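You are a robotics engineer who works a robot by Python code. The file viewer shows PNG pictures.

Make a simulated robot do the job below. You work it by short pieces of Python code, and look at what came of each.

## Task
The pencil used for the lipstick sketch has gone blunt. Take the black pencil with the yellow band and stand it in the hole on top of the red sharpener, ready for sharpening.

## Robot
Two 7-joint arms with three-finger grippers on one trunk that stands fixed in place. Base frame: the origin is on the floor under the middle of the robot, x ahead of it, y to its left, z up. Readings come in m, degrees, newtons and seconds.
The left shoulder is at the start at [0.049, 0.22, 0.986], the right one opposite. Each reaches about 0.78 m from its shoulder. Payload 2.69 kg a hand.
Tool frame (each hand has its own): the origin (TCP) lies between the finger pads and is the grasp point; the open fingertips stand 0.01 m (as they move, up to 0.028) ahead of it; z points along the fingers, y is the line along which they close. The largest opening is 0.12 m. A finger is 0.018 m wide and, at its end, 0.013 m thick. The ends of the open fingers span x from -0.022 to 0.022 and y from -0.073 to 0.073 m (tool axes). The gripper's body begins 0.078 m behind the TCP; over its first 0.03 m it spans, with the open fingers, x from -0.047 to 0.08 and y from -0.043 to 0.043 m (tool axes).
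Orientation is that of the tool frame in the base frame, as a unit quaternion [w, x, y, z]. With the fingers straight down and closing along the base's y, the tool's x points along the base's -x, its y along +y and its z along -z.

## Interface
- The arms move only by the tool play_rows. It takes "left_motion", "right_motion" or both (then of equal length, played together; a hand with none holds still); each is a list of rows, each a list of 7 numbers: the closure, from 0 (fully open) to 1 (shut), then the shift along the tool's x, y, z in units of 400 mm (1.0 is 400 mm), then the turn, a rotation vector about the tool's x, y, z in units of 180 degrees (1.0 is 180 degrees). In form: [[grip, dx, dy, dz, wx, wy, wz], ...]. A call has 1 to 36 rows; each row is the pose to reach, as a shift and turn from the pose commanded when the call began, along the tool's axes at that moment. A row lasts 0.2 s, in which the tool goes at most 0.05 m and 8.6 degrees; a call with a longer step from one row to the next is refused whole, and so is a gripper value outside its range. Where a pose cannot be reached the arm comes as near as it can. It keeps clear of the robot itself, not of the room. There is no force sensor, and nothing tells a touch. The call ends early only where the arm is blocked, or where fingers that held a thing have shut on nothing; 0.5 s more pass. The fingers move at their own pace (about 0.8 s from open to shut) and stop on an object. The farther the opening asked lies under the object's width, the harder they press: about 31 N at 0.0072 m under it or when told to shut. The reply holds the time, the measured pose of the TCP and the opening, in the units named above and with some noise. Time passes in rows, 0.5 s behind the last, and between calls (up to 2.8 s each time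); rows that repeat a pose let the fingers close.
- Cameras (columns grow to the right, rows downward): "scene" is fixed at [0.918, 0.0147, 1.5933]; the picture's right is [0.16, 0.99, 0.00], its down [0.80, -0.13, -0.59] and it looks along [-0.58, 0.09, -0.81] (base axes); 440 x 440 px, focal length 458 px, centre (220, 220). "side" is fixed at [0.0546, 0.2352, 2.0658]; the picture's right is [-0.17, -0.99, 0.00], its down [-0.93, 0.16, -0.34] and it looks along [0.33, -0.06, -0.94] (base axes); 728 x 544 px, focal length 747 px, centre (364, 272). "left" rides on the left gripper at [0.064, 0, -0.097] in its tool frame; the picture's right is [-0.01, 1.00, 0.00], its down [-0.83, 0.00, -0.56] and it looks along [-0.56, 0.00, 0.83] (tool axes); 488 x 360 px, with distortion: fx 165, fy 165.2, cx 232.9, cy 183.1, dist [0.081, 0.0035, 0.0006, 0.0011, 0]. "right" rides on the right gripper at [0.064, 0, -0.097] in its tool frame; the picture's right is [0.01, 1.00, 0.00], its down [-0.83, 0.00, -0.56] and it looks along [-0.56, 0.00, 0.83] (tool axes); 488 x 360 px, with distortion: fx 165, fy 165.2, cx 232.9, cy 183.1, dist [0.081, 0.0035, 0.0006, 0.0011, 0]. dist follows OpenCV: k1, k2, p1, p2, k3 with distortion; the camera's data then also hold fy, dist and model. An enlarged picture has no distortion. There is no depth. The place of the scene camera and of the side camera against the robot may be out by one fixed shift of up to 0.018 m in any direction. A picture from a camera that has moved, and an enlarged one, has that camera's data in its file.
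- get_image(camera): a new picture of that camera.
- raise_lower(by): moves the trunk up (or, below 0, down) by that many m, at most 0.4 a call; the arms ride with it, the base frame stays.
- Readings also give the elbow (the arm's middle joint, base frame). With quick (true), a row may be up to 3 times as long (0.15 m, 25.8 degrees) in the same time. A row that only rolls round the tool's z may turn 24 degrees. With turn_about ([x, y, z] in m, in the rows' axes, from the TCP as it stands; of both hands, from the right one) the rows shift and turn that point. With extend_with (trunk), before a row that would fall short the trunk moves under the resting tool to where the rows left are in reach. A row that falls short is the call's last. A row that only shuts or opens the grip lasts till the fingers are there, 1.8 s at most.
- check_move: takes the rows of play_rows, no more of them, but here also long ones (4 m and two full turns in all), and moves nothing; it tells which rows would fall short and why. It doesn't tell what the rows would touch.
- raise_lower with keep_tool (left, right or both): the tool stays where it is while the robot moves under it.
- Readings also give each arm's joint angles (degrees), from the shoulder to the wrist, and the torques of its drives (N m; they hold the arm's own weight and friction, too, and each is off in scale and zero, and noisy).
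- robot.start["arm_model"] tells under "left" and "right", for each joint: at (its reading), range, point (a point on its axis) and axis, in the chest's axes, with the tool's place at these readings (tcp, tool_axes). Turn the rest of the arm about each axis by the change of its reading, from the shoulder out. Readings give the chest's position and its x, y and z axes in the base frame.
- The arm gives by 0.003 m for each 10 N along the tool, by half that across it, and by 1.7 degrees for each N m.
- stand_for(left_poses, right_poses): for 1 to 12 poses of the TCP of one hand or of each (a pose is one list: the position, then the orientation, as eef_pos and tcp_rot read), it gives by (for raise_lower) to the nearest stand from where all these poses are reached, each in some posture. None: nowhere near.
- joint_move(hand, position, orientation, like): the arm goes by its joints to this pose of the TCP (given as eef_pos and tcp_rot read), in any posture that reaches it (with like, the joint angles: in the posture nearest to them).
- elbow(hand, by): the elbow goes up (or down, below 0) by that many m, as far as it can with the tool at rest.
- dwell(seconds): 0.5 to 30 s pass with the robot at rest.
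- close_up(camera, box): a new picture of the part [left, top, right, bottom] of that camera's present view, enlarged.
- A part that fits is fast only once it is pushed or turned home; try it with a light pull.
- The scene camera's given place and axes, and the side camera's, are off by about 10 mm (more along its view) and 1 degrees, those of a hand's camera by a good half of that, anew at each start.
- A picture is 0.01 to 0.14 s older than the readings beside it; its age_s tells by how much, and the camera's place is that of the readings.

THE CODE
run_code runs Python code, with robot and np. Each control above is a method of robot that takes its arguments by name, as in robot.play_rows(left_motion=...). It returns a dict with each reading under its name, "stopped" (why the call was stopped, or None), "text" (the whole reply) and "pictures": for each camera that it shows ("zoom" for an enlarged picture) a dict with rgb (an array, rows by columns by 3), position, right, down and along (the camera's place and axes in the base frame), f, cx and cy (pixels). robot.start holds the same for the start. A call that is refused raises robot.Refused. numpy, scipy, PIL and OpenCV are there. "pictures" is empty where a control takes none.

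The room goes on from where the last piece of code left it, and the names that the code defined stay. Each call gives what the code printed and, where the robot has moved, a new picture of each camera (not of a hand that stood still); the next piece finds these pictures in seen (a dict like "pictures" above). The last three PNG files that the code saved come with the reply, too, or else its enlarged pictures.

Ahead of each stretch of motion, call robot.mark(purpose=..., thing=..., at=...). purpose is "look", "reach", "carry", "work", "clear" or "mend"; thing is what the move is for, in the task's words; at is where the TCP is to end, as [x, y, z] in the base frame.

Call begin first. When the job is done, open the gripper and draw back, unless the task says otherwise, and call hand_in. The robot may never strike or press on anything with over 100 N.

Request:
begin()

```text
The code runs in /workdir/runs/start0.
time_s: 0.0
left_eef_pos: [0.3761, 0.3426, 1.1305]
left_tcp_rot: [0.002, 0.0, 1.0, 0.001]
left_width: 0.1199
left_joint angles: [169.6, -16.1, -77.5, 64.1, 42.8, -115.2, -53.0]
left_joint torques: [9.64, -1.42, -3.52, -3.08, -0.04, 0.08, -0.03]
left_elbow: [0.2211, 0.1683, 1.2159]
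right_eef_pos: [0.3993, -0.0739, 1.0769]
right_tcp_rot: [0.001, 0.0, 1.0, -0.001]
right_width: 0.12
right_joint angles: [164.0, 15.3, 77.3, 69.9, 134.2, 107.3, -123.9]
right_joint torques: [11.41, 2.51, 2.43, -4.79, -0.11, 0.15, 0.12]
right_elbow: [0.2406, -0.2722, 1.1977]
trunk travel left (down, up): [-0.356, 0.082]
chest position: [0.0297, -0.0004, 0.9942]
chest axes: [[0.9066, 0.0004, -0.4219], [-0.0004, 1.0, 0.0], [0.4219, 0.0002, 0.9066]]
at 0 s; pictures: scene, right, left, side
```

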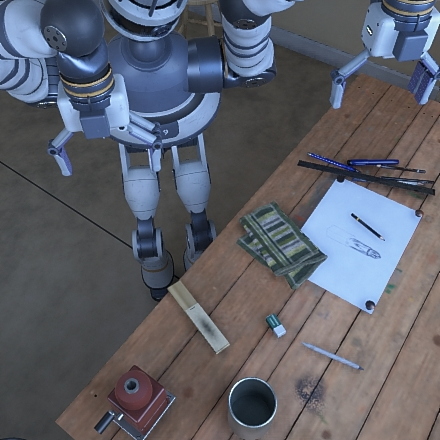

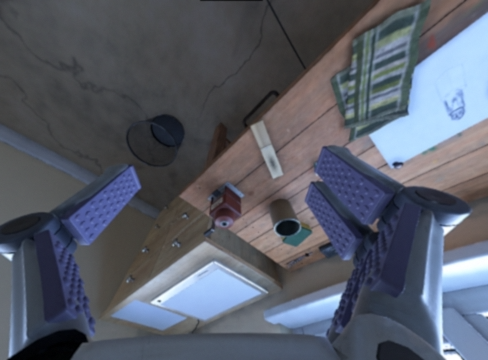

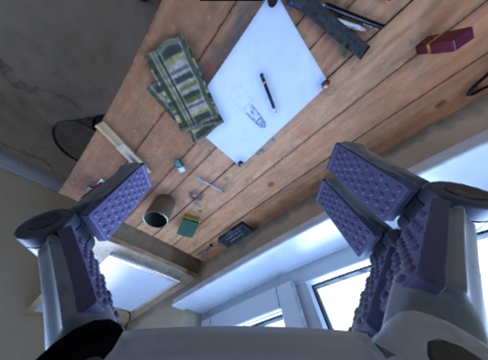

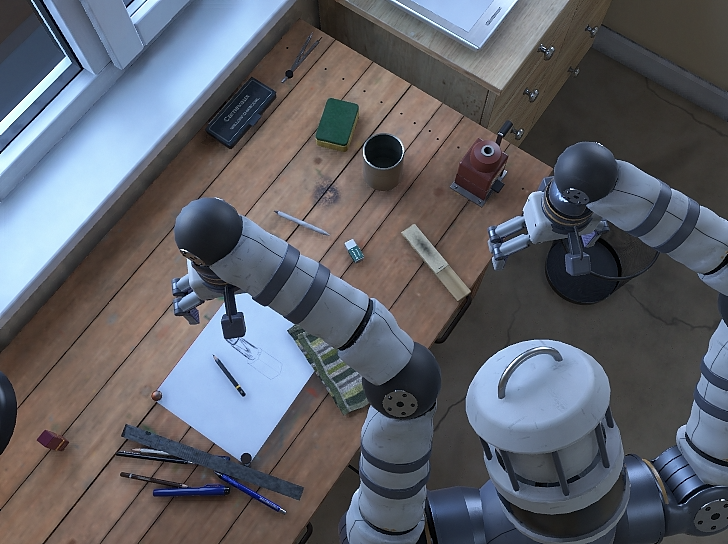

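```python
from PIL import Image
import json
print(robot.start.keys())
print(robot.start['arm_model'])
for k,v in robot.start['pictures'].items():
    print(k,{a:b for a,b in v.items() if a!='rgb'})
def cu(cam,box,name):
    r=robot.close_up(camera=cam,box=box)
    p=r['pictures']['zoom']
    Image.fromarray(p['rgb']).save(name)
    print(name,p['rgb'].shape,{a:b for a,b in p.items() if a!='rgb'})
    return p
zp1=cu('scene',[332,192,404,264],'zp1.png')
zp2=cu('side',[190,335,270,415],'zp2.png')
zo=cu('side',[110,410,310,530],'zo.png')
```

```text
dict_keys(['stopped', 'text', 'time_s', 'left_eef_pos', 'left_tcp_rot', 'left_width', 'left_joint angles', 'left_joint torques', 'left_elbow', 'right_eef_pos', 'right_tcp_rot', 'right_width', 'right_joint angles', 'right_joint torques', 'right_elbow', 'trunk travel left (down, up)', 'chest position', 'chest axes', 'pictures', 'arm_model'])
{'left': {'at': [169.6, -16.06, -77.5, 64.07, 42.83, -115.17, -53.04], 'range': [[-66.0, 170.0], [-23.0, 147.0], [-147.0, 147.0], [2.0, 144.0], [-164.0, 164.0], [-115.0, 115.0], [-172.0, 172.0]], 'point': [[0.02, 0.1542, 0.0], [0.02, 0.2202, 0.0], [0.0352, 0.196, 0.0826], [0.0779, 0.1662, 0.2816], [0.1059, 0.2097, 0.356], [0.1628, 0.3418, 0.4688], [0.1861, 0.342, 0.419]], 'axis': [[0.0, -1.0, 0.0], [-0.9836, 0.0, 0.1806], [-0.1735, 0.2767, -0.9452], [-0.9494, 0.2079, 0.2352], [-0.3111, -0.7228, -0.617], [0.7247, -0.6005, 0.338], [-0.4242, -0.0021, 0.9056]], 'slides': [False, False, False, False, False, False, False], 'tcp': [0.2562, 0.3423, 0.2692], 'tool_axes': [[-0.9056, -0.0009, -0.4242], [-0.0017, 1.0, 0.0016], [0.4242, 0.0021, -0.9056]]}, 'right': {'at': [164.02, 15.31, 77.31, 69.87, 134.24, 107.32, -123.9], 'range': [[-66.0, 170.0], [-23.0, 147.0], [-147.0, 147.0], [2.0, 144.0], [-164.0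, 164.0], [-115.0, 115.0], [-172.0, 172.0]], 'point': [[0.02, -0.1542, 0.0], [0.02, -0.2202, 0.0], [0.0432, -0.2433, 0.081], [0.1053, -0.2705, 0.2753], [0.1403, -0.2185, 0.3407], [0.2054, -0.0736, 0.4311], [0.2286, -0.0736, 0.3813]], 'axis': [[0.0, -1.0, 0.0], [0.9614, 0.0, -0.2753], [0.2655, -0.264, 0.9273], [-0.9219, 0.2119, 0.3243], [0.3563, 0.7926, 0.4948], [-0.7522, 0.5574, -0.3513], [0.4231, -0.0001, -0.9061]], 'slides': [False, False, False, False, False, False, False], 'tcp': [0.2986, -0.0736, 0.2314], 'tool_axes': [[-0.9061, -0.0004, -0.4231], [-0.0003, 1.0, -0.0003], [0.4231, -0.0001, -0.9061]]}}
scene {'position': array([0.918 , 0.0147, 1.5933]), 'right': array([0.1616, 0.9869, 0.    ]), 'down': array([ 0.7992, -0.1308, -0.5867]), 'along': array([-0.579 ,  0.0948, -0.8098]), 'f': 458.2, 'cx': 220.0, 'cy': 220.0, 'age_s': 0.04}
right {'position': array([ 0.3367, -0.0727,  1.1758]), 'right': array([-4.3e-03,  1.0e+00, -3.0e-04]), 'down': array([0.8303, 0.0037, 0.5573]), 'along': array([ 0.5573,  0.0021, -0.8303]), 'f': 165.0, 'cx': 232.9, 'cy': 183.1, 'fy': 165.2, 'dist': array([0.081 , 0.0035, 0.0006, 0.0011, 0.    ]), 'model': 'radial', 'age_s': 0.038}
left {'position': array([0.312 , 0.3423, 1.2278]), 'right': array([0.0031, 1.    , 0.0014]), 'down': array([ 0.8297, -0.0034,  0.5581]), 'along': array([ 5.581e-01, -5.000e-04, -8.298e-01]), 'f': 165.0, 'cx': 232.9, 'cy': 183.1, 'fy': 165.2, 'dist': array([0.081 , 0.0035, 0.0006, 0.0011, 0.    ]), 'model': 'radial', 'age_s': 0.027}
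side {'position': array([0.0546, 0.2352, 2.0658]), 'right': array([-0.1692, -0.9856,  0.    ]), 'down': array([-0.9286,  0.1594, -0.3351]), 'along': array([ 0.3302, -0.0567, -0.9422]), 'f': 747.3, 'cx': 364.0, 'cy': 272.0, 'age_s': 0.048}
zp1.png (440, 440, 3) {'position': array([0.918 , 0.0147, 1.5933]), 'right': array([0.1616, 0.9869, 0.    ]), 'down': array([ 0.7992, -0.1308, -0.5867]), 'along': array([-0.579 ,  0.0948, -0.8098]), 'f': 2800.3, 'cx': -684.4, 'cy': 171.1, 'age_s': 0.04}
zp2.png (544, 728, 3) {'position': array([0.0546, 0.2352, 2.0658]), 'right': array([-0.1692, -0.9856,  0.    ]), 'down': array([-0.9286,  0.1594, -0.3351]), 'along': array([ 0.3302, -0.0567, -0.9422]), 'f': 5081.7, 'cx': 1275.2, 'cy': -428.4, 'age_s': 0.048}
zo.png (544, 728, 3) {'position': array([0.0546, 0.2352, 2.0658]), 'right': array([-0.1692, -0.9856,  0.    ]), 'down': array([-0.9286,  0.1594, -0.3351]), 'along': array([ 0.3302, -0.0567, -0.9422]), 'f': 2720.2, 'cx': 924.6, 'cy': -446.1, 'age_s': 0.048}
at 0 s; pictures: zp1.png, zp2.png, zo.png
```

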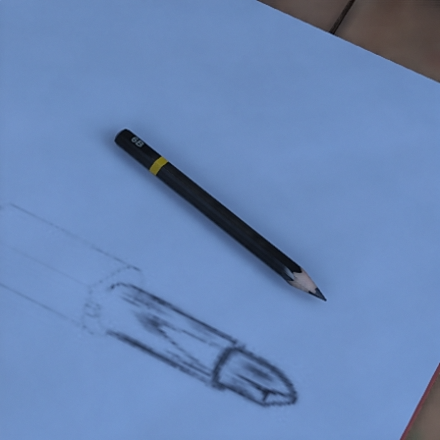

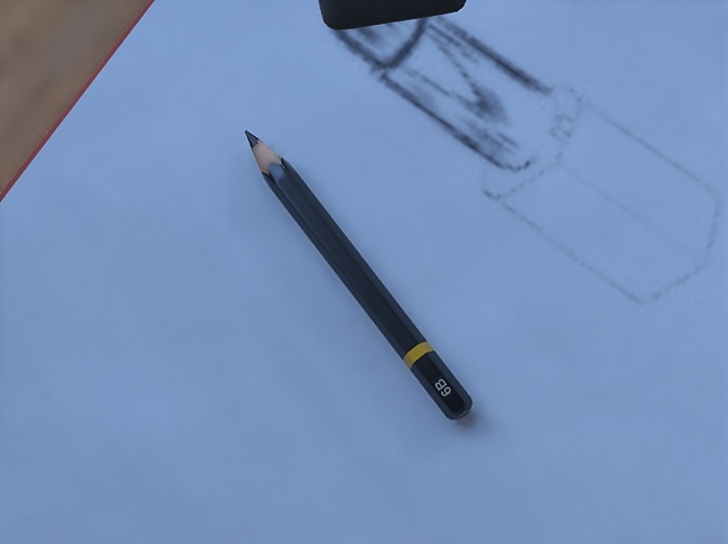

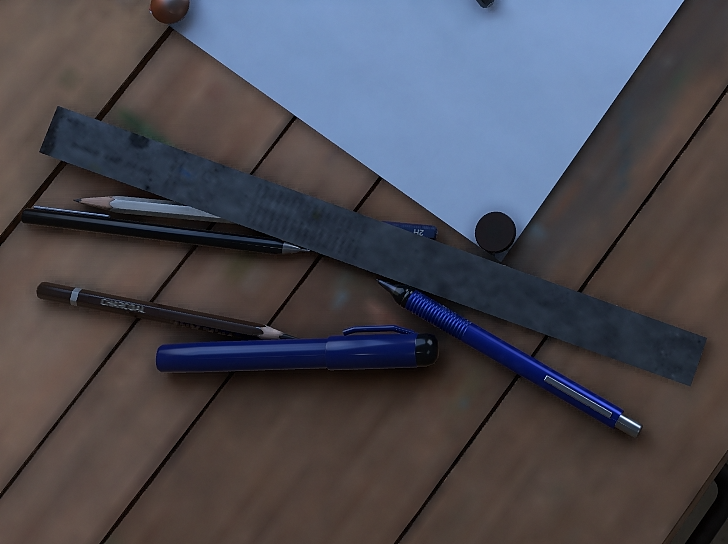

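```python
zs1=cu('scene',[90,350,180,440],'zs1.png')
zs2=cu('side',[435,115,535,215],'zs2.png')
zs3=cu('right',[190,175,260,245],'zs3.png')
```

```text
zs1.png (440, 440, 3) {'position': array([0.918 , 0.0147, 1.5933]), 'right': array([0.1616, 0.9869, 0.    ]), 'down': array([ 0.7992, -0.1308, -0.5867]), 'along': array([-0.579 ,  0.0948, -0.8098]), 'f': 2240.2, 'cx': 635.6, 'cy': -635.6, 'age_s': 0.04}
zs2.png (544, 728, 3) {'position': array([0.0546, 0.2352, 2.0658]), 'right': array([-0.1692, -0.9856,  0.    ]), 'down': array([-0.9286,  0.1594, -0.3351]), 'along': array([ 0.3302, -0.0567, -0.9422]), 'f': 4065.4, 'cx': -294.2, 'cy': 854.1, 'age_s': 0.048}
zs3.png (360, 488, 3) {'position': array([ 0.3367, -0.0727,  1.1758]), 'right': array([-4.3e-03,  1.0e+00, -3.0e-04]), 'down': array([0.8303, 0.0037, 0.5573]), 'along': array([ 0.5573,  0.0021, -0.8303]), 'f': 857.1, 'cx': 284.6, 'cy': 42.0, 'age_s': 0.038}
at 0 s; pictures: zs1.png, zs2.png, zs3.png
```

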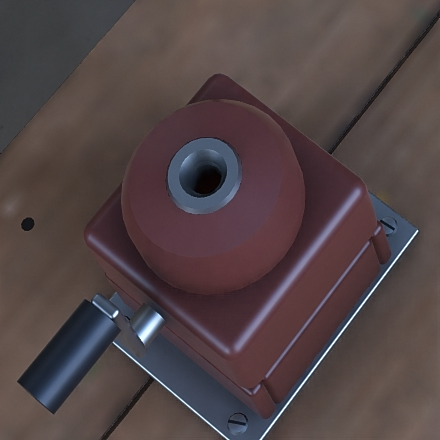

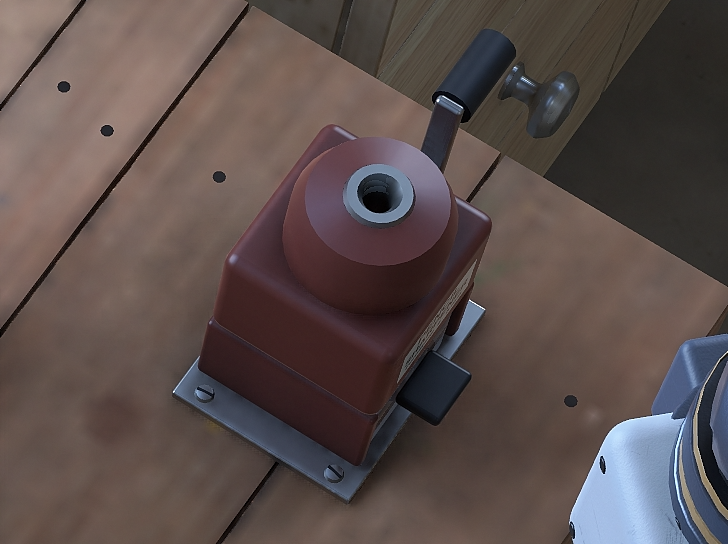

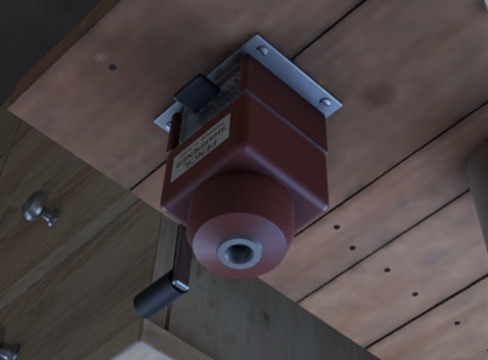

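```python
def ray(p,u,v):
    d=np.array(p['along'])+np.array(p['right'])*(u-p['cx'])/p['f']+np.array(p['down'])*(v-p['cy'])/p.get('fy',p['f'])
    return np.array(p['position']),d/np.linalg.norm(d)
def tri(rs):
    A=np.zeros((3,3));b=np.zeros(3)
    for o,d in rs:
        M=np.eye(3)-np.outer(d,d);A+=M;b+=M@o
    x=np.linalg.solve(A,b)
    return x,[np.linalg.norm(np.cross(x-o,d)).round(4) for o,d in rs]
np.set_printoptions(precision=4,suppress=True)
print('hole',tri([ray(zs1,203,173),ray(zs2,379,193),ray(zs3,239,254)]))
print('hole',tri([ray(zs1,203,173),ray(zs2,379,193)]))
print('tip',tri([ray(zp1,326,300),ray(zp2,246,130)]))
print('end',tri([ray(zp1,119,135),ray(zp2,461,412)]))
zp3=cu('left',[235,60,305,125],'zp3.png')
zs4=cu('left',[50,140,170,230],'zs4.png')
zp4=cu('right',[380,30,488,180],'zp4.png')
```

```text
hole (array([ 0.6813, -0.0951,  0.8553]), [np.float64(0.0074), np.float64(0.0096), np.float64(0.0058)])
hole (array([ 0.6799, -0.097 ,  0.8418]), [np.float64(0.0066), np.float64(0.0066)])
tip (array([0.4169, 0.4631, 0.7309]), [np.float64(0.0099), np.float64(0.0099)])
end (array([0.3311, 0.4146, 0.7292]), [np.float64(0.009), np.float64(0.009)])
zp3.png (360, 488, 3) {'position': array([0.312 , 0.3423, 1.2278]), 'right': array([0.0031, 1.    , 0.0014]), 'down': array([ 0.8297, -0.0034,  0.5581]), 'along': array([ 0.5581, -0.0005, -0.8298]), 'f': 964.8, 'cx': 32.7, 'cy': 690.6, 'age_s': 0.027}
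zs4.png (360, 488, 3) {'position': array([0.312 , 0.3423, 1.2278]), 'right': array([0.0031, 1.    , 0.0014]), 'down': array([ 0.8297, -0.0034,  0.5581]), 'along': array([ 0.5581, -0.0005, -0.8298]), 'f': 671.1, 'cx': 712.5, 'cy': 172.2, 'age_s': 0.027}
zp4.png (360, 488, 3) {'position': array([ 0.3367, -0.0727,  1.1758]), 'right': array([-0.0043,  1.    , -0.0003]), 'down': array([0.8303, 0.0037, 0.5573]), 'along': array([ 0.5573,  0.0021, -0.8303]), 'f': 441.3, 'cx': -121.8, 'cy': 367.1, 'age_s': 0.038}
at 0 s; pictures: zp3.png, zs4.png, zp4.png
```

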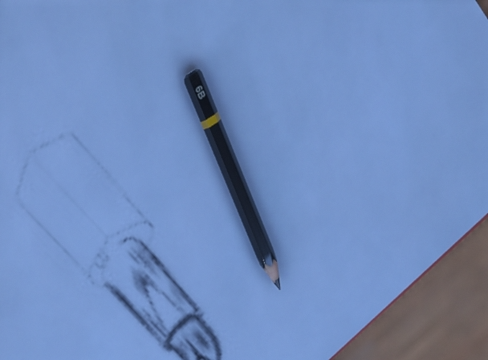

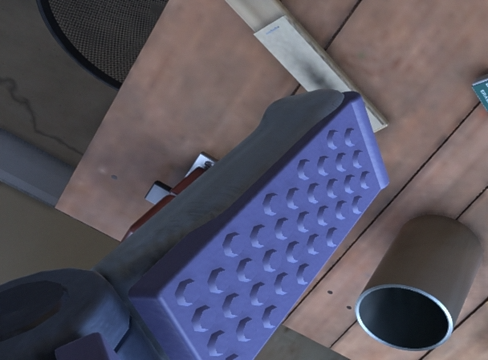

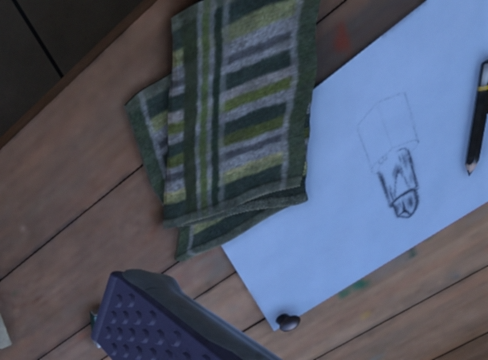

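```python
zg1=cu('scene',[320,0,440,120],'zg1.png')
zg2=cu('scene',[40,70,170,200],'zg2.png')
zg3=cu('side',[475,180,625,290],'zg3.png')
```

```text
zg1.png (440, 440, 3) {'position': array([0.918 , 0.0147, 1.5933]), 'right': array([0.1616, 0.9869, 0.    ]), 'down': array([ 0.7992, -0.1308, -0.5867]), 'along': array([-0.579 ,  0.0948, -0.8098]), 'f': 1680.2, 'cx': -366.7, 'cy': 806.7, 'age_s': 0.04}
zg2.png (440, 440, 3) {'position': array([0.918 , 0.0147, 1.5933]), 'right': array([0.1616, 0.9869, 0.    ]), 'down': array([ 0.7992, -0.1308, -0.5867]), 'along': array([-0.579 ,  0.0948, -0.8098]), 'f': 1550.9, 'cx': 609.2, 'cy': 507.7, 'age_s': 0.04}
zg3.png (544, 728, 3) {'position': array([0.0546, 0.2352, 2.0658]), 'right': array([-0.1692, -0.9856,  0.    ]), 'down': array([-0.9286,  0.1594, -0.3351]), 'along': array([ 0.3302, -0.0567, -0.9422]), 'f': 3627.0, 'cx': -538.7, 'cy': 451.6, 'age_s': 0.048}
at 0 s; pictures: zg1.png, zg2.png, zg3.png
```

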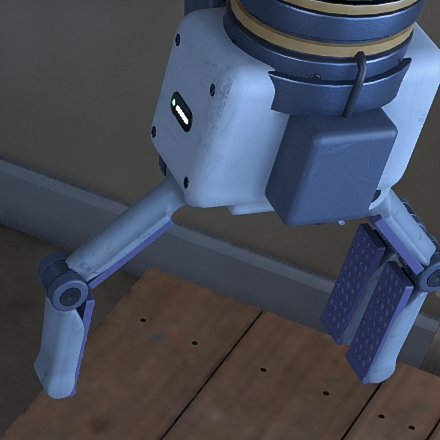

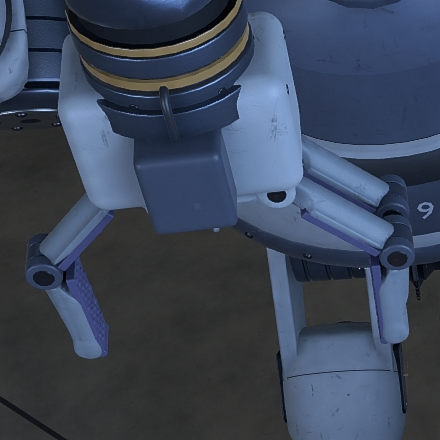

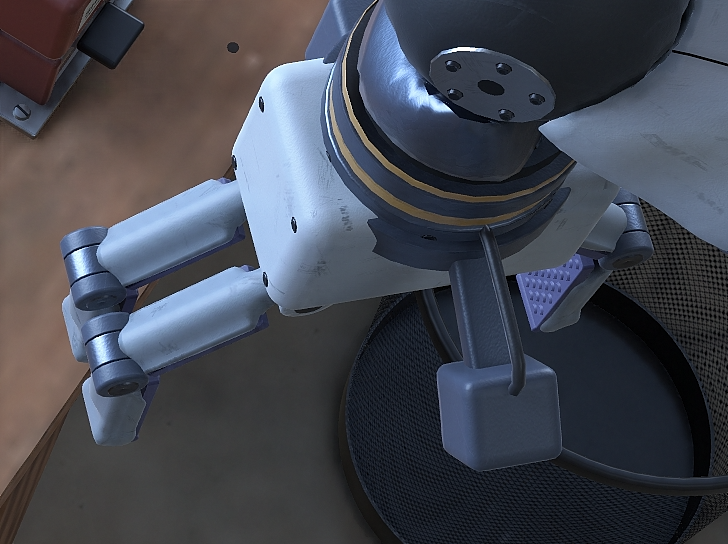

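```python
import cv2, time
from scipy.spatial.transform import Rotation as Rot
def q2R(q): return Rot.from_quat([q[1],q[2],q[3],q[0]]).as_matrix()
def R2q(R):
    q=Rot.from_matrix(R).as_quat(); return [q[3],q[0],q[1],q[2]]
def tiles(cam,x0,y0,x1,y1,nx,ny):
    out=[]
    xs=np.linspace(x0,x1,nx+1);ys=np.linspace(y0,y1,ny+1)
    for i in range(nx):
        for j in range(ny):
            r=robot.close_up(camera=cam,box=[float(xs[i]),float(ys[j]),float(xs[i+1]),float(ys[j+1])])
            out.append(r['pictures']['zoom'])
    return out
t=time.time()
V={}
V['scene']=tiles('scene',40,40,440,440,4,4)
V['side']=tiles('side',0,0,580,544,4,5)
V['left0']=tiles('left',50,0,488,270,4,4)
V['right0']=tiles('right',170,0,488,280,3,4)
print(time.time()-t)
r=robot.get_image(camera='left'); print(r.keys(), r['text'])
def camR(p): 
    M=np.stack([p['right'],p['down'],p['along']],1); U,S,Vt=np.linalg.svd(M); return U@Vt
def ortho(ts,z,x0,x1,y0,y1,res,pose=None):
    xs=np.arange(x0,x1,res);ys=np.arange(y0,y1,res)
    X,Y=np.meshgrid(xs,ys,indexing='ij')
    P=np.stack([X,Y,np.full_like(X,z)],-1)
    o,R=(np.array(ts[0]['position']),camR(ts[0])) if pose is None else pose
    C=(P-o)@R
    a=(C[...,0]/C[...,2]).astype(np.float32);b=(C[...,1]/C[...,2]).astype(np.float32)
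    img=np.zeros(X.shape+(3,),np.uint8);best=np.full(X.shape,0.,np.float32)
    for p in ts:
        u=a*p['f']+p['cx']-0.5;v=b*p['f']+p['cy']-0.5
        h,w=p['rgb'].shape[:2]
        m=np.minimum(np.minimum(u+0.6,w-0.4-u),np.minimum(v+0.6,h-0.4-v));m[C[...,2]<=0]=-1
        s=m>best
        if s.any():
            im=cv2.remap(p['rgb'],u.astype(np.float32),v.astype(np.float32),cv2.INTER_LINEAR,borderMode=cv2.BORDER_REPLICATE)
            img[s]=im[s];best[s]=m[s]
    return img
O={k:ortho(v,0.727,0.1,1.0,-0.25,0.8,0.0007) for k,v in V.items()}
Image.fromarray(np.vstack([np.hstack([O['scene'],O['side']]),np.hstack([O['left0'],O['right0']])])).resize((1500,1286)).save('o.png')
```

```text
46.92952537536621
dict_keys(['stopped', 'text', 'taken', 'pictures']) taken
at 0 s; pictures: o.png
```

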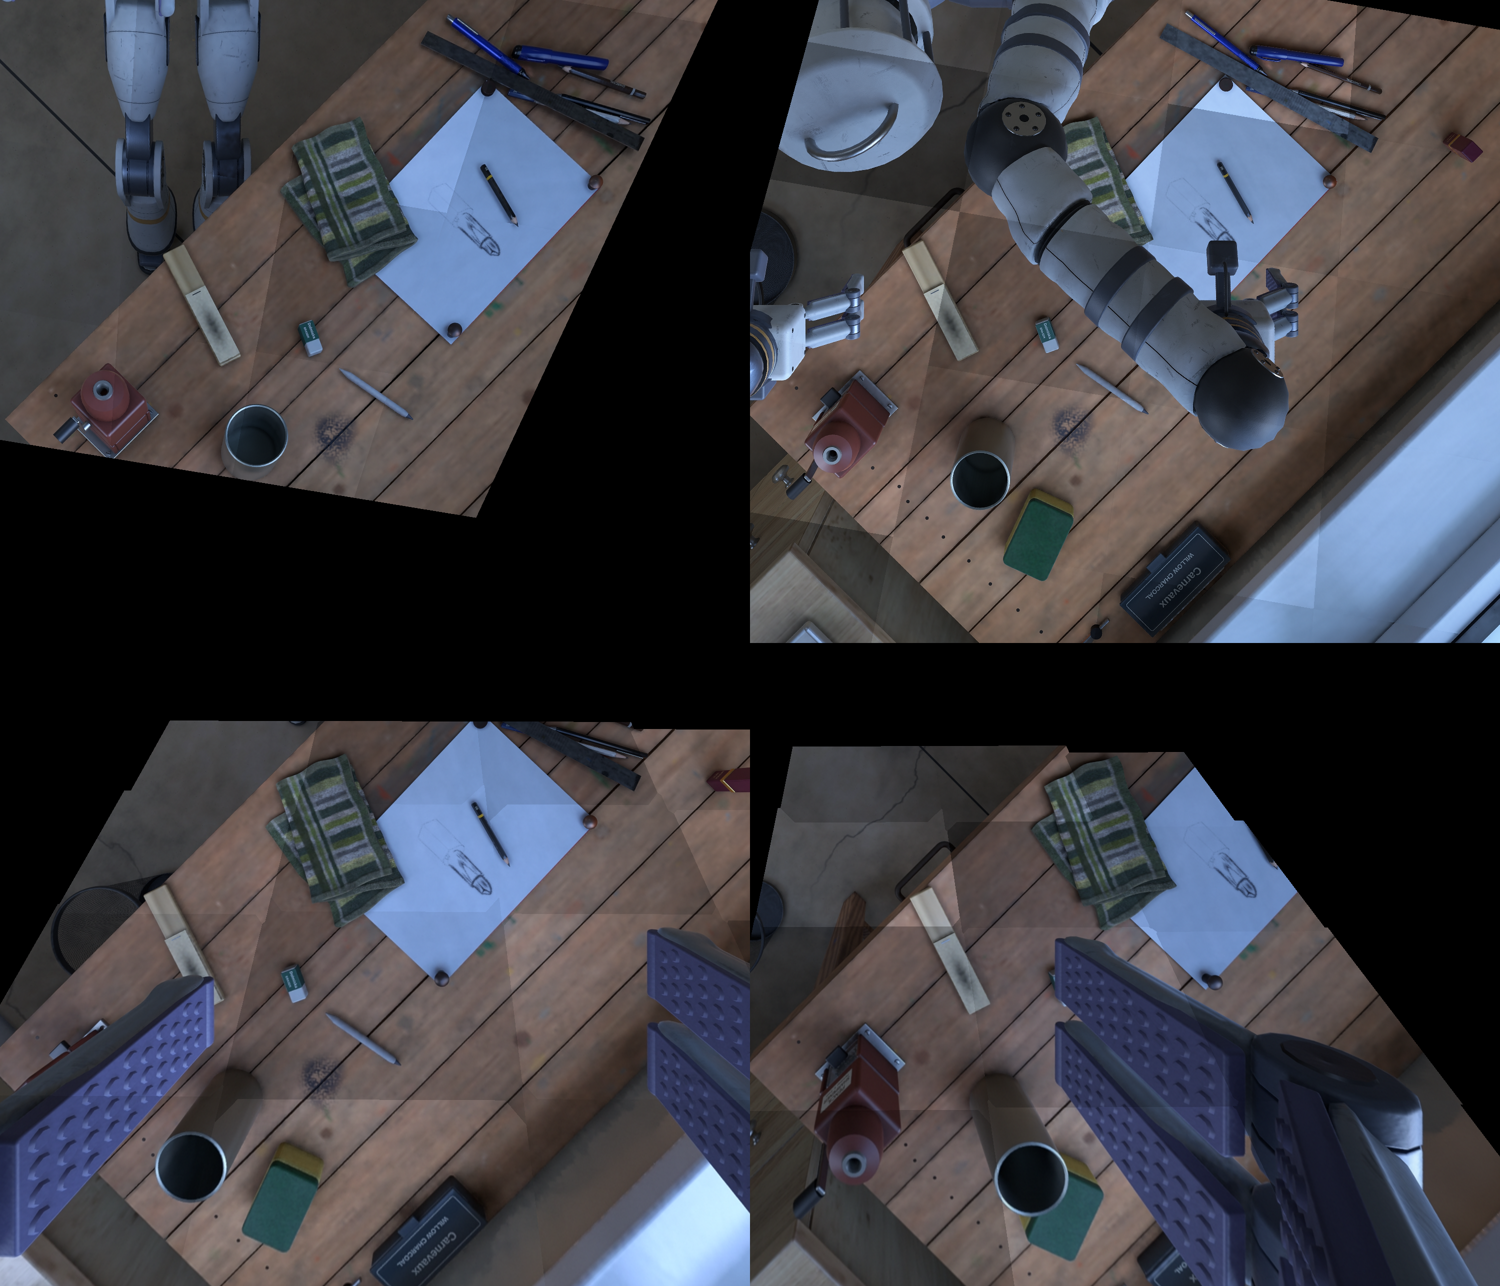

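```python
def orthoN(ts,z,x0,x1,y0,y1,res,pose=None,sig=12):
    xs=np.arange(x0,x1,res);ys=np.arange(y0,y1,res)
    X,Y=np.meshgrid(xs,ys,indexing='ij')
    P=np.stack([X,Y,np.full_like(X,z)],-1)
    o,R=(np.array(ts[0]['position']),camR(ts[0])) if pose is None else pose
    C=(P-o)@R
    a=(C[...,0]/C[...,2]).astype(np.float32);b=(C[...,1]/C[...,2]).astype(np.float32)
    img=np.zeros(X.shape,np.float32);best=np.full(X.shape,0.,np.float32)
    for p in ts:
        u=a*p['f']+p['cx']-0.5;v=b*p['f']+p['cy']-0.5
        h,w=p['rgb'].shape[:2]
        m=np.minimum(np.minimum(u+0.6,w-0.4-u),np.minimum(v+0.6,h-0.4-v));m[C[...,2]<=0]=-1
        s=m>best
        if s.any():
            g=np.log(p['rgb'].astype(np.float32).mean(-1)+10)
            im=cv2.remap(g,u.astype(np.float32),v.astype(np.float32),cv2.INTER_LINEAR,borderMode=cv2.BORDER_REPLICATE)
            mk=(m>0).astype(np.float32)
            lo=cv2.GaussianBlur(im*mk,(0,0),sig)/(cv2.GaussianBlur(mk,(0,0),sig)+1e-6)
            im=cv2.GaussianBlur(im,(0,0),1.0)-lo
            img[s]=im[s];best[s]=m[s]
    return img,best>0
def match(A,mA,B,mB,pts,hw=18,sr=50,thr=0.8):
    out={}
    for k,(j,i) in enumerate(pts):
        i=int(i);j=int(j)
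        if i-hw<0 or j-hw<0 or i+hw+1>A.shape[0] or j+hw+1>A.shape[1]: continue
        if not mA[i-hw:i+hw+1,j-hw:j+hw+1].all(): continue
        T=A[i-hw:i+hw+1,j-hw:j+hw+1]
        i0=max(0,i-hw-sr);j0=max(0,j-hw-sr)
        S=B[i0:i+hw+sr+1,j0:j+hw+sr+1]
        c=cv2.matchTemplate(S,T,cv2.TM_CCOEFF_NORMED)
        a,b=np.unravel_index(c.argmax(),c.shape)
        if c[a,b]<thr or a<1 or b<1 or a>=c.shape[0]-1 or b>=c.shape[1]-1: continue
        if not mB[i0+a:i0+a+2*hw+1,j0+b:j0+b+2*hw+1].all(): continue
        c2=c.copy();c2[max(0,a-5):a+6,max(0,b-5):b+6]=-1
        if c2.max()>c[a,b]-0.06: continue
        da=0.5*(c[a-1,b]-c[a+1,b])/(c[a-1,b]-2*c[a,b]+c[a+1,b]);db=0.5*(c[a,b-1]-c[a,b+1])/(c[a,b-1]-2*c[a,b]+c[a,b+1])
        out[k]=(i0+a+da+hw,j0+b+db+hw,c[a,b])
    return out
G=(0.727,0.1,1.0,-0.25,0.8,0.0007)
N={k:orthoN(v,*G) for k,v in V.items()}
def toab(k,i,j,G,pose=None):
    o,R=(np.array(V[k][0]['position']),camR(V[k][0])) if pose is None else pose
    c=(np.array([G[1]+i*G[5],G[3]+j*G[5],G[0]])-o)@R
    return c[:2]/c[2]
tracks=[]
for ref in ['scene','side']:
    A,mA=N[ref]
    mk=cv2.erode(mA.astype(np.uint8),np.ones((39,39),np.uint8))
    if ref=='side': mk&=~cv2.erode(N['scene'][1].astype(np.uint8),np.ones((39,39),np.uint8))&1
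    pts=cv2.goodFeaturesToTrack(A,700,0.002,18,mask=mk,blockSize=11)[:,0]
    ms={k:match(A,mA,*N[k],pts) for k in V if k!=ref}
    for n,(j,i) in enumerate(pts):
        tr={k:toab(k,ms[k][n][0],ms[k][n][1],G) for k in ms if n in ms[k]}
        if tr:
            tr[ref]=toab(ref,int(i),int(j),G);tracks.append(tr)
from collections import Counter
print(Counter(tuple(sorted(t)) for t in tracks))
f1=cu('left',[70,150,170,250],'f1.png')
f2=cu('left',[305,130,435,270],'f2.png')
```

```text
Counter({('left0', 'right0', 'scene'): 37, ('left0', 'scene', 'side'): 30, ('left0', 'right0', 'scene', 'side'): 20, ('left0', 'scene'): 17, ('scene', 'side'): 16, ('left0', 'side'): 14, ('right0', 'scene'): 10, ('left0', 'right0', 'side'): 10, ('right0', 'scene', 'side'): 8, ('right0', 'side'): 8})
f1.png (360, 488, 3) {'position': array([0.312 , 0.3423, 1.2278]), 'right': array([0.0031, 1.    , 0.0014]), 'down': array([ 0.8297, -0.0034,  0.5581]), 'along': array([ 0.5581, -0.0005, -0.8298]), 'f': 606.2, 'cx': 636.7, 'cy': 119.7, 'age_s': 0.027}
f2.png (360, 488, 3) {'position': array([0.312 , 0.3423, 1.2278]), 'right': array([0.0031, 1.    , 0.0014]), 'down': array([ 0.8297, -0.0034,  0.5581]), 'along': array([ 0.5581, -0.0005, -0.8298]), 'f': 438.1, 'cx': -90.3, 'cy': 137.5, 'age_s': 0.027}
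at 0 s; pictures: f1.png, f2.png
```

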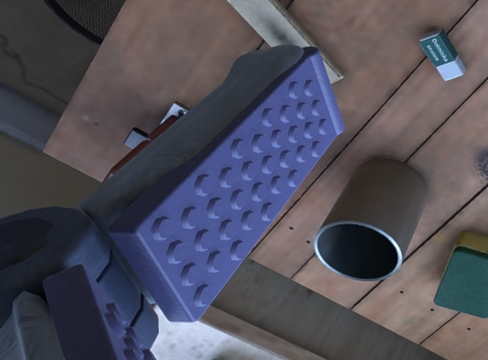

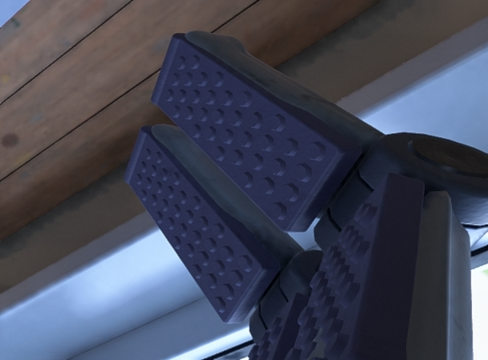

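```python
from scipy.optimize import least_squares
def ab(p,u,v): return np.array([(u-p['cx'])/p['f'],(v-p['cy'])/p['f']])
S0=robot.start
TOOL={'left0':(np.array(S0['left_eef_pos']),q2R(S0['left_tcp_rot'])),'right0':(np.array(S0['right_eef_pos']),q2R(S0['right_tcp_rot']))}
for k in TOOL:
    t,R=TOOL[k];p=V[k][0]
    print(k,(p['position']-t)@R,(R.T@camR(p)).T)
named={
 'hole':{'scene':ab(zs1,203.5,173.5),'side':ab(zs2,379,193.5),'right0':ab(zs3,239,254)},
 'tip':{'scene':ab(zp1,326,300.5),'side':ab(zp2,246,130),'left0':ab(zp3,280.5,290)},
 'band':{'scene':ab(zp1,158,166),'side':ab(zp2,419,355),'left0':ab(zp3,210,122)},
 'end':{'scene':ab(zp1,120,136),'side':ab(zp2,460,410),'left0':ab(zp3,191.5,72)},
}
CAMS=['scene','side','left','right']
def camof(k): return [c for c in CAMS if k.startswith(c)][0]
def pose(k,x):
    c=camof(k);i=CAMS.index(c)*6
    p=V[k][0];R=camR(p);o=np.array(p['position'])
    o2=o+R@x[i:i+3];R2=R@Rot.from_rotvec(x[i+3:i+6]).as_matrix()
    if k in HV:
        j=24+6*HV.index(k)
        if j<len(x):
            o2=o2+x[j:j+3];R2=R2@Rot.from_rotvec(x[j+3:j+6]).as_matrix()
    return o2,R2
def tri_tr(tr,PS):
    rs=[]
    for k,a in tr.items():
        o,R=PS[k];d=R@np.array([a[0],a[1],1]);rs.append((o,d/np.linalg.norm(d)))
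    w=np.ones(len(rs))
    for it in range(2):
        A=np.zeros((3,3));b=np.zeros(3)
        for (o,d),ww in zip(rs,w):
            M=(np.eye(3)-np.outer(d,d))*ww**2;A+=M;b+=M@o
        X=np.linalg.solve(A,b)
        w=np.array([1/(0.00015+np.linalg.norm(X-o)*(0.0003 if k[0]=='s' else 0.0007)) for (o,d),k in zip(rs,tr)])
    return X,np.concatenate([np.cross(X-o,d)*ww for (o,d),ww in zip(rs,w)])
HV=['left0','right0']
def BA(tracks,extra=None,x0=None):
    sig=np.array(([0.015]*3+[np.radians(0.8)]*3)*2+([0.004]*3+[np.radians(0.45)]*3)*2+([0.0003]*3+[np.radians(0.1)]*3)*len(HV))
    def res(x):
        PS={k:pose(k,x) for k in V}
        r=np.concatenate([tri_tr(t,PS)[1] for t in tracks])
        r=np.sign(r)*np.sqrt(2*np.log1p(r**2/2))
        if extra: r=np.concatenate([r,extra(x,PS)])
        return np.concatenate([r,x/sig])
    xi=np.zeros(len(sig))
    if x0 is not None: xi[:len(x0)]=x0
    s=least_squares(res,xi,x_scale=sig,max_nfev=60)
    return s.x,np.linalg.inv(s.jac.T@s.jac)
x,cov=BA(tracks+list(named.values()))
PS={k:pose(k,x) for k in V}
for i,c in enumerate(CAMS): print(c,x[6*i:6*i+3],np.degrees(x[6*i+3:6*i+6]))
for n,t in named.items(): print(n,tri_tr(t,PS))
Pts=np.array([tri_tr(t,PS)[0] for t in tracks]);E=np.array([np.abs(tri_tr(t,PS)[1]).max() for t in tracks])
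print(np.percentile(E,[25,50,75,90]),np.percentile(Pts[E<2,2],[5,25,50,75,95]))
t,R=TOOL['left0']
def fingerpt(p,u,v,y,k='left0',x=None):
    o,Rc=pose(k,x);t,R=TOOL[k]
    o=(o-t)@R;d=R.T@Rc@np.append(ab(p,u,v),1)
    return o+d*(y-o[1])/d[1]
for xx in (np.zeros(24),x):
    print([fingerpt(f1,*uv,-0.06,x=xx) for uv in [(319,52),(344,131)]],[fingerpt(f2,*uv,0.06,x=xx) for uv in [(174,36),(151,100),(141,128),(125,179)]])
```

```text
left0 [ 0.0637 -0.0001 -0.0976] [[-0.0031  1.      0.0006]
 [-0.832  -0.0023 -0.5548]
 [-0.5548 -0.0022  0.832 ]]
right0 [ 0.0624  0.001  -0.099 ] [[ 0.0043  1.     -0.0017]
 [-0.8314  0.0026 -0.5556]
 [-0.5556  0.0038  0.8314]]
scene [-0.0023 -0.0074  0.0093] [ 0.8755 -0.4615  0.3311]
side [0.003  0.0043 0.0023] [ 0.3603 -0.309  -0.0247]
left [-0.002   0.0016  0.0011] [-0.0922 -0.1209 -0.0433]
right [ 0.0022 -0.0004 -0.0009] [ 0.0379  0.124  -0.0403]
hole (array([ 0.6677, -0.0914,  0.8746]), array([-0.5296,  0.0399,  0.1707,  0.5853,  0.1385,  0.2662,  0.1056,
       -0.0864,  0.1222]))
tip (array([0.4095, 0.4526, 0.7595]), array([-0.4745,  0.0428,  0.3064, -0.0171, -0.2989, -0.0551,  0.5695,
        0.0628,  0.1312]))
band (array([0.3427, 0.4138, 0.7603]), array([-0.687 ,  0.2477,  0.5859,  0.6847,  0.133 ,  0.172 ,  0.2474,
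       -0.5425, -0.0702]))
end (array([0.326 , 0.405 , 0.7593]), array([-0.4513, -0.237 ,  0.2039,  0.9589, -1.4878,  0.0059, -0.359 ,
        1.3532,  0.1776]))
[0.2322 0.4831 1.1379 2.3995] [0.7539 0.7553 0.7583 0.7634 0.773 ]
[array([ 0.0113, -0.06  ,  0.0042]), array([-0.0065, -0.06  ,  0.0039])] [array([ 0.0274,  0.06  , -0.0016]), array([ 0.0106,  0.06  , -0.0012]), array([ 0.0022,  0.06  , -0.001 ]), array([-0.0144,  0.06  , -0.0017])]
[array([ 0.0111, -0.06  ,  0.0002]), array([-0.006 , -0.06  , -0.0001])] [array([0.0238, 0.06  , 0.0021]), array([0.0064, 0.06  , 0.0025]), array([-0.0023,  0.06  ,  0.0026]), array([-0.0195,  0.06  ,  0.0019])]
at 0 s; pictures: none, as the robot has not moved
```

```python
from scipy.spatial.transform import Slerp
Rdown=q2R([0,0,1,0])
def Rz(a): return Rot.from_euler('z',a,degrees=True).as_matrix()
def Ry(a): return Rot.from_euler('y',a,degrees=True).as_matrix()
def Rtool(yaw,pitch): return Rz(yaw)@Ry(-pitch)@Rdown   # pitch 90: fingers level, tool x up
CMD=[np.array([0.376,0.3425,1.1307]),Rdown.copy()]
def rows_for(poses,cmd=None):
    t0,R0=CMD if cmd is None else cmd
    return [[float(g)]+list(map(float,(np.array(t)-t0)@R0/0.4))+list(map(float,Rot.from_matrix(R0.T@R).as_rotvec()/np.pi)) for g,t,R in poses]
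print(Rtool(0,90))
pg=np.array([0.3427,0.4138,0.783]);Rg=Rtool(29.7,0)
for yaw in [-10,-25,-40,-55]:
    Ri=Rtool(yaw,90)
    pi_=np.array([0.6677,-0.0914,0.8746+0.095])-0.023*Ri[:,2]
    ps=[(0.7,pg+[0,0,0.08],Rg),(0.7,pg,Rg),(1,pg+[0,0,0.1],Rg),(1,pi_,Ri),(1,pi_-[0,0,0.06],Ri)]
    print(yaw,robot.check_move(left_motion=rows_for(ps))['text'])
    print(robot.stand_for(left_poses=[list(map(float,list(t)+R2q(R))) for g,t,R in ps])['text'])
```

```text
[[-0.  0.  1.]
 [ 0.  1.  0.]
 [-1.  0. -0.]]
-10 left hand would fall short: row 4, 5 (row 4: joint 1, 2 at its end (1 is at the shoulder); short by 0.522 m and 86.0 degrees; another posture of the arm reaches the last pose; with extend_with the robot looks for a place from which the rows are in reach)
by: 0.0
-25 left hand would fall short: row 4, 5 (row 4: joint 1, 2 at its end (1 is at the shoulder); short by 0.511 m and 90.0 degrees; another posture of the arm reaches the last pose; with extend_with the robot looks for a place from which the rows are in reach)
by: 0.0
-40 left hand would fall short: row 4, 5 (row 4: joint 1, 2 at its end (1 is at the shoulder); short by 0.499 m and 94.0 degrees; another posture of the arm reaches the last pose; with extend_with the robot looks for a place from which the rows are in reach)
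by: -0.1
-55 left hand would fall short: row 4, 5 (row 4: joint 1, 2 at its end (1 is at the shoulder); short by 0.48 m and 97.0 degrees; another posture of the arm reaches the last pose; with extend_with the robot looks for a place from which the rows are in reach)
by: -0.1
at 0 s; pictures: scene, side
```

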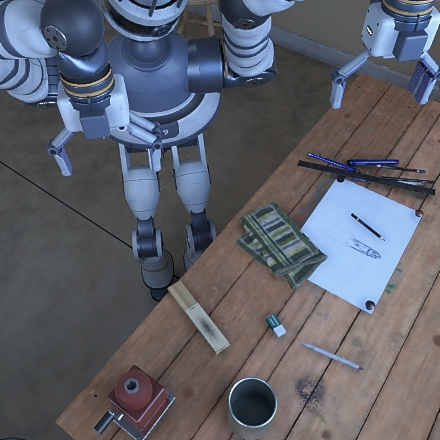

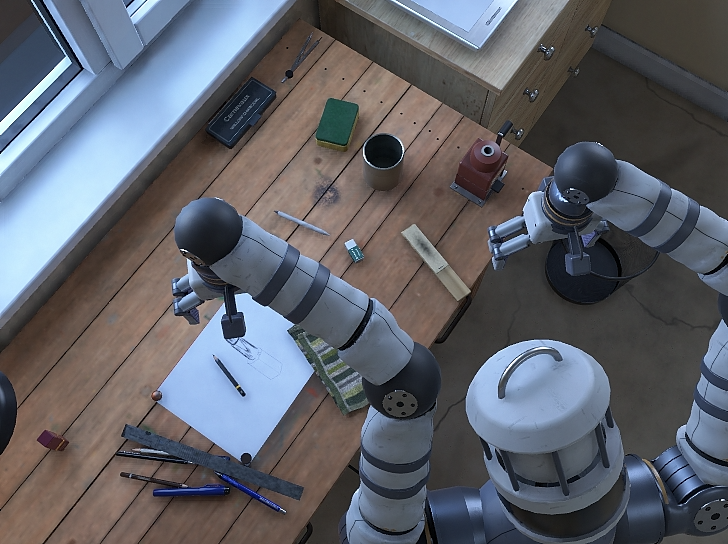

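```python
AM=robot.start['arm_model']
def chest(r): return np.array(r['chest position']),np.array(r['chest axes']).T
CH=chest(S0)
def fk(q,hand='left',ch=None):
    m=AM[hand];c,Rc=CH if ch is None else ch
    R=np.eye(3);t=np.zeros(3);pts=[];axs=[]
    for i in range(7):
        p=np.array(m['point'][i]);a=np.array(m['axis'][i]);a=a/np.linalg.norm(a)
        pts.append(c+Rc@(R@p+t));axs.append(Rc@R@a)
        Ri=Rot.from_rotvec(a*np.radians(q[i]-m['at'][i])).as_matrix()
        t=t+R@(p-Ri@p);R=R@Ri
    return c+Rc@(R@np.array(m['tcp'])+t),Rc@R@np.array(m['tool_axes']).T,np.array(pts),np.array(axs)
print(fk(S0['left_joint angles'])[:3]);print(fk(S0['right_joint angles'],'right')[:3])
LIM=np.array(AM['left']['range'])
def ik(t,R,q0,ch=None,w=1e-4):
    def f(q):
        a,b,_,_=fk(q,ch=ch)
        return np.concatenate([a-t,0.2*Rot.from_matrix(b@R.T).as_rotvec(),w*np.radians(q-q0)*10])
    s=least_squares(f,np.clip(q0,LIM[:,0]+1,LIM[:,1]-1),bounds=(LIM[:,0],LIM[:,1]))
    return s.x,np.linalg.norm(s.fun[:6])
rng=np.random.default_rng(0)
def sols(t,R,n=30):
    out=[]
    for i in range(n):
        q,e=ik(t,R,rng.uniform(LIM[:,0],LIM[:,1]))
        if e<1e-3: out.append(q)
    out.sort(key=lambda q:(q[5]>0,q[0]))
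    for q in out: print(q.round(0),fk(q)[2][3].round(3))
print('grasp');sols(pg,Rg)
Ri=Rtool(-25,90);pi_=np.array([0.6677,-0.0914,0.8746+0.095])-0.023*Ri[:,2]
print('ins');sols(pi_,Ri)
```

```text
(array([0.3752, 0.3418, 1.1301]), array([[-1.    , -0.0021,  0.0017],
       [-0.0022,  1.    ,  0.0021],
       [-0.0017,  0.0022, -1.    ]]), array([[0.0478, 0.1538, 0.9858],
       [0.0477, 0.2198, 0.9858],
       [0.0964, 0.1956, 1.0542],
       [0.219 , 0.1657, 1.2166],
       [0.2758, 0.2092, 1.2722],
       [0.375 , 0.3413, 1.3505],
       [0.375 , 0.3415, 1.2955]]))
(array([ 0.3982, -0.0738,  1.0777]), array([[-1.    , -0.0009,  0.0015],
       [-0.001 ,  1.    , -0.0008],
       [-0.0015, -0.0008, -1.    ]]), array([[ 0.0479, -0.1546,  0.9858],
       [ 0.0479, -0.2206,  0.9858],
       [ 0.1032, -0.2437,  1.0494],
       [ 0.2415, -0.2708,  1.1993],
       [ 0.3008, -0.2187,  1.2438],
       [ 0.3979, -0.0737,  1.2981],
       [ 0.3979, -0.0737,  1.2432]]))
grasp
[-66.  93. -86. 114. -89. -93.  56.] [0.09  0.509 0.987]
[ 64.  85. 147. 114. -91. -97.  56.] [0.092 0.509 0.969]
[ 85.  87. 125. 114. -90. -95.  56.] [0.091 0.509 0.979]
[ 95.  87. 114. 114. -89. -94.  56.] [0.091 0.509 0.982]
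[120.  87.  88. 114. -88. -93.  56.] [0.09  0.509 0.989]
[128.  87.  80. 114. -88. -93.  56.] [0.09  0.509 0.991]
[160.  86.  47. 114. -87. -90.  56.] [0.09  0.509 1.   ]
[170.  85.  36. 114. -86. -89.  56.] [0.09  0.509 1.006]
[  64.   85.  147.  114.   89.   97. -124.] [0.092 0.508 0.969]
[  75.   86.  136.  114.   90.   96. -124.] [0.091 0.509 0.975]
[  84.   87.  126.  114.   90.   95. -124.] [0.091 0.509 0.979]
[  96.  -16. -113.  114.  -79.  113.  118.] [0.323 0.164 0.903]
[ 100.   87.  109.  114.   91.   94. -124.] [0.091 0.509 0.984]
[ 119.   87.   89.  114.   92.   93. -124.] [0.09  0.509 0.988]
[122. -21. -87. 114. -95.  87. 117.] [0.329 0.144 1.017]
[ 131.  -19.  -76.  114. -101.   77.  118.] [0.322 0.15  1.06 ]
[ 170.   85.   36.  114.   94.   89. -124.] [0.09  0.509 1.006]
ins
[  93.    9.  117.   85.   -4.   46. -118.] [0.324 0.239 0.89 ]
[ 103.   12.  103.   85.   -4.   47. -103.] [0.333 0.254 0.933]
[108.  13.  97.  85.  -3.  47. -96.] [0.336 0.257 0.953]
[114.  13.  88.  85.  -3.  47. -87.] [0.338 0.258 0.981]
[122.  12.  77.  85.  -2.  47. -75.] [0.337 0.254 1.016]
[138.   5.  54.  85.   0.  48. -49.] [0.322 0.221 1.087]
[158. -23.  16.  85.   4.  47.   0.] [0.261 0.099 1.145]
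[158. -23.  16.  85.   4.  47.   0.] [0.261 0.099 1.145]
at 0 s; pictures: none, as the robot has not moved
```

```python
def swivel(q,ch=None):
    _,_,P,_=fk(q,ch=ch);s,e,w=P[1],P[3],P[5]
    n=(w-s)/np.linalg.norm(w-s);up=np.array([0,0,1.])-n*n[2];up/=np.linalg.norm(up);lf=np.cross(up,n)
    return np.degrees(np.arctan2((e-s)@lf,(e-s)@up))
def iks(t,R,sw,q0,ch=None):
    def f(q):
        a,b,_,_=fk(q,ch=ch)
        return np.concatenate([a-t,0.2*Rot.from_matrix(b@R.T).as_rotvec(),[0.002*(swivel(q,ch)-sw)]])
    s=least_squares(f,q0);return s.x,np.linalg.norm(s.fun)
def marg(q): return np.minimum(q-LIM[:,0],LIM[:,1]-q).min()
print('start',swivel(S0['left_joint angles']))
for dz in (0,0.1):
    q=np.array(S0['left_joint angles'])
    for sw in range(-80,100,20):
        q,e=iks(pg+[0,0,dz],Rg,sw,q);print('grasp',dz,sw,q.round(0),round(e,4),marg(q).round(0))
for yaw in (-10,-35,-45,-55,-65):
    Ri=Rtool(yaw,90);pi_=np.array([0.6677,-0.0914,0.8746+0.07])-0.023*Ri[:,2]
    q=np.array([158,-23,16,85,-150,-47,150.])
    for sw in range(-20,120,20):
        q,e=iks(pi_,Ri,sw,q);print('ins',yaw,sw,q.round(0),round(e,4),marg(q).round(0))
```

```text
start -62.60815065170711
grasp 0 -80 [125. -20. -83. 114.  82. -83. -63.] 0.0 3.0
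grasp 0 -60 [142. -16. -66. 114.  71. -66. -59.] 0.0 7.0
grasp 0 -40 [156.  -7. -51. 114.  56. -50. -50.] 0.0 14.0
grasp 0 -20 [167.   4. -39. 114.  34. -38. -32.] 0.0 3.0
grasp 0 0 [176.  18. -29. 114.   0. -33.  -4.] 0.0 -6.0
grasp 0 20 [184.  32. -20. 114. -34. -38.  25.] 0.0 -14.0
grasp 0 40 [189.  48. -12. 114. -56. -50.  43.] 0.0 -19.0
grasp 0 60 [193.  64.  -3. 114. -71. -66.  52.] 0.0 -23.0
grasp 0 80 [189.  80.  13. 114. -82. -83.  56.] 0.0 -19.0
grasp 0.1 -80 [135. -20. -92. 109.  69. -92. -60.] 0.0 3.0
grasp 0.1 -60 [152. -18. -74. 109.  58. -77. -52.] 0.0 5.0
grasp 0.1 -40 [166. -12. -57. 109.  43. -64. -41.] 0.0 4.0
grasp 0.1 -20 [179.  -2. -43. 109.  23. -55. -24.] 0.0 -9.0
grasp 0.1 0 [188.  11. -32. 109.   0. -51.  -4.] 0.0 -18.0
grasp 0.1 20 [195.  25. -21. 109. -23. -55.  17.] 0.0 -25.0
grasp 0.1 40 [201.  40. -12. 109. -43. -64.  33.] 0.0 -31.0
grasp 0.1 60 [203.  55.  -1. 109. -58. -77.  45.] 0.0 -33.0
grasp 0.1 80 [199.  71.  15. 109. -69. -92.  52.] 0.0 -29.0
ins -10 -20 [ 157.  -41.    7.   79. -142.  -44.  172.] 0.0 -18.0
ins -10 0 [ 153.  -29.   21.   79. -147.  -51.  158.] 0.0 -6.0
ins -10 20 [ 147.  -18.   34.   79. -154.  -58.  144.] 0.0 5.0
ins -10 40 [ 139.   -9.   48.   79. -162.  -63.  130.] 0.0 2.0
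ins -10 60 [ 129.   -2.   63.   79. -171.  -66.  116.] 0.0 -7.0
ins -10 80 [ 117.    2.   79.   79. -180.  -67.  101.] 0.0 -16.0
ins -10 100 [ 105.    3.   95.   79. -190.  -66.   87.] 0.0 -26.0
ins -35 -20 [ 153.  -31.   -2.   83. -193.  -54.  208.] 0.0 -36.0
ins -35 0 [ 152.  -18.   13.   83. -197.  -50.  191.] 0.0 -33.0
ins -35 20 [ 147.   -6.   28.   83. -199.  -46.  173.] 0.0 -35.0
ins -35 40 [ 140.    4.   43.   83. -200.  -41.  154.] 0.0 -36.0
ins -35 60 [ 130.   12.   60.   83. -198.  -36.  134.] 0.0 -34.0
ins -35 80 [ 117.   17.   78.   83. -193.  -32.  110.] 0.0 -29.0
ins -35 100 [ 104.   17.   98.   83. -185.  -30.   84.] 0.0 -21.0
ins -45 -20 [ 149.  -27.   -6.   78. -209.  -59.  218.] 0.0 -46.0
ins -45 0 [ 149.  -15.    9.   78. -216.  -52.  204.] 0.0 -52.0
ins -45 20 [ 145.   -3.   25.   78. -222.  -44.  191.] 0.0 -58.0
ins -45 40 [ 138.    7.   41.   78. -226.  -34.  176.] 0.0 -62.0
ins -45 60 [ 129.   15.   59.   78. -225.  -25.  158.] 0.0 -61.0
ins -45 80 [ 117.   19.   78.   78. -213.  -17.  129.] 0.0 -49.0
ins -45 100 [ 104.   20.   99.   78. -179.  -13.   78.] 0.0 -15.0
ins -55 -20 [ 143.  -22.  -11.   68. -222.  -64.  227.] 0.0 -58.0
ins -55 0 [ 144.  -12.    6.   68. -234.  -56.  218.] 0.0 -70.0
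ins -55 20 [ 141.   -1.   23.   68. -246.  -45.  211.] 0.0 -82.0
ins -55 40 [ 135.    8.   40.   68. -257.  -34.  205.] 0.0 -93.0
ins -55 60 [ 127.   15.   59.   68. -272.  -23.  202.] 0.0 -108.0
ins -55 80 [ 116.   19.   79.   68. -298.  -12.  212.] 0.0 -134.0
ins -55 100 [ 105.   19.   99.   68. -387.   -7.  286.] 0.0 -223.0
ins -65 -20 [ 135.  -18.  -15.   53. -234.  -69.  237.] 0.0 -70.0
ins -65 0 [ 136.   -9.    4.   53. -250.  -61.  233.] 0.0 -86.0
ins -65 20 [ 134.   -1.   22.   53. -266.  -52.  230.] 0.0 -102.0
ins -65 40 [ 130.    6.   40.   53. -285.  -43.  232.] 0.0 -121.0
ins -65 60 [ 123.   12.   59.   53. -308.  -34.  238.] 0.0 -144.0
ins -65 80 [ 115.   15.   79.   53. -337.  -29.  252.] 0.0 -173.0
ins -65 100 [ 106.   15.   99.   53. -372.  -28.  271.] 0.0 -208.0
at 0 s; pictures: none, as the robot has not moved
```

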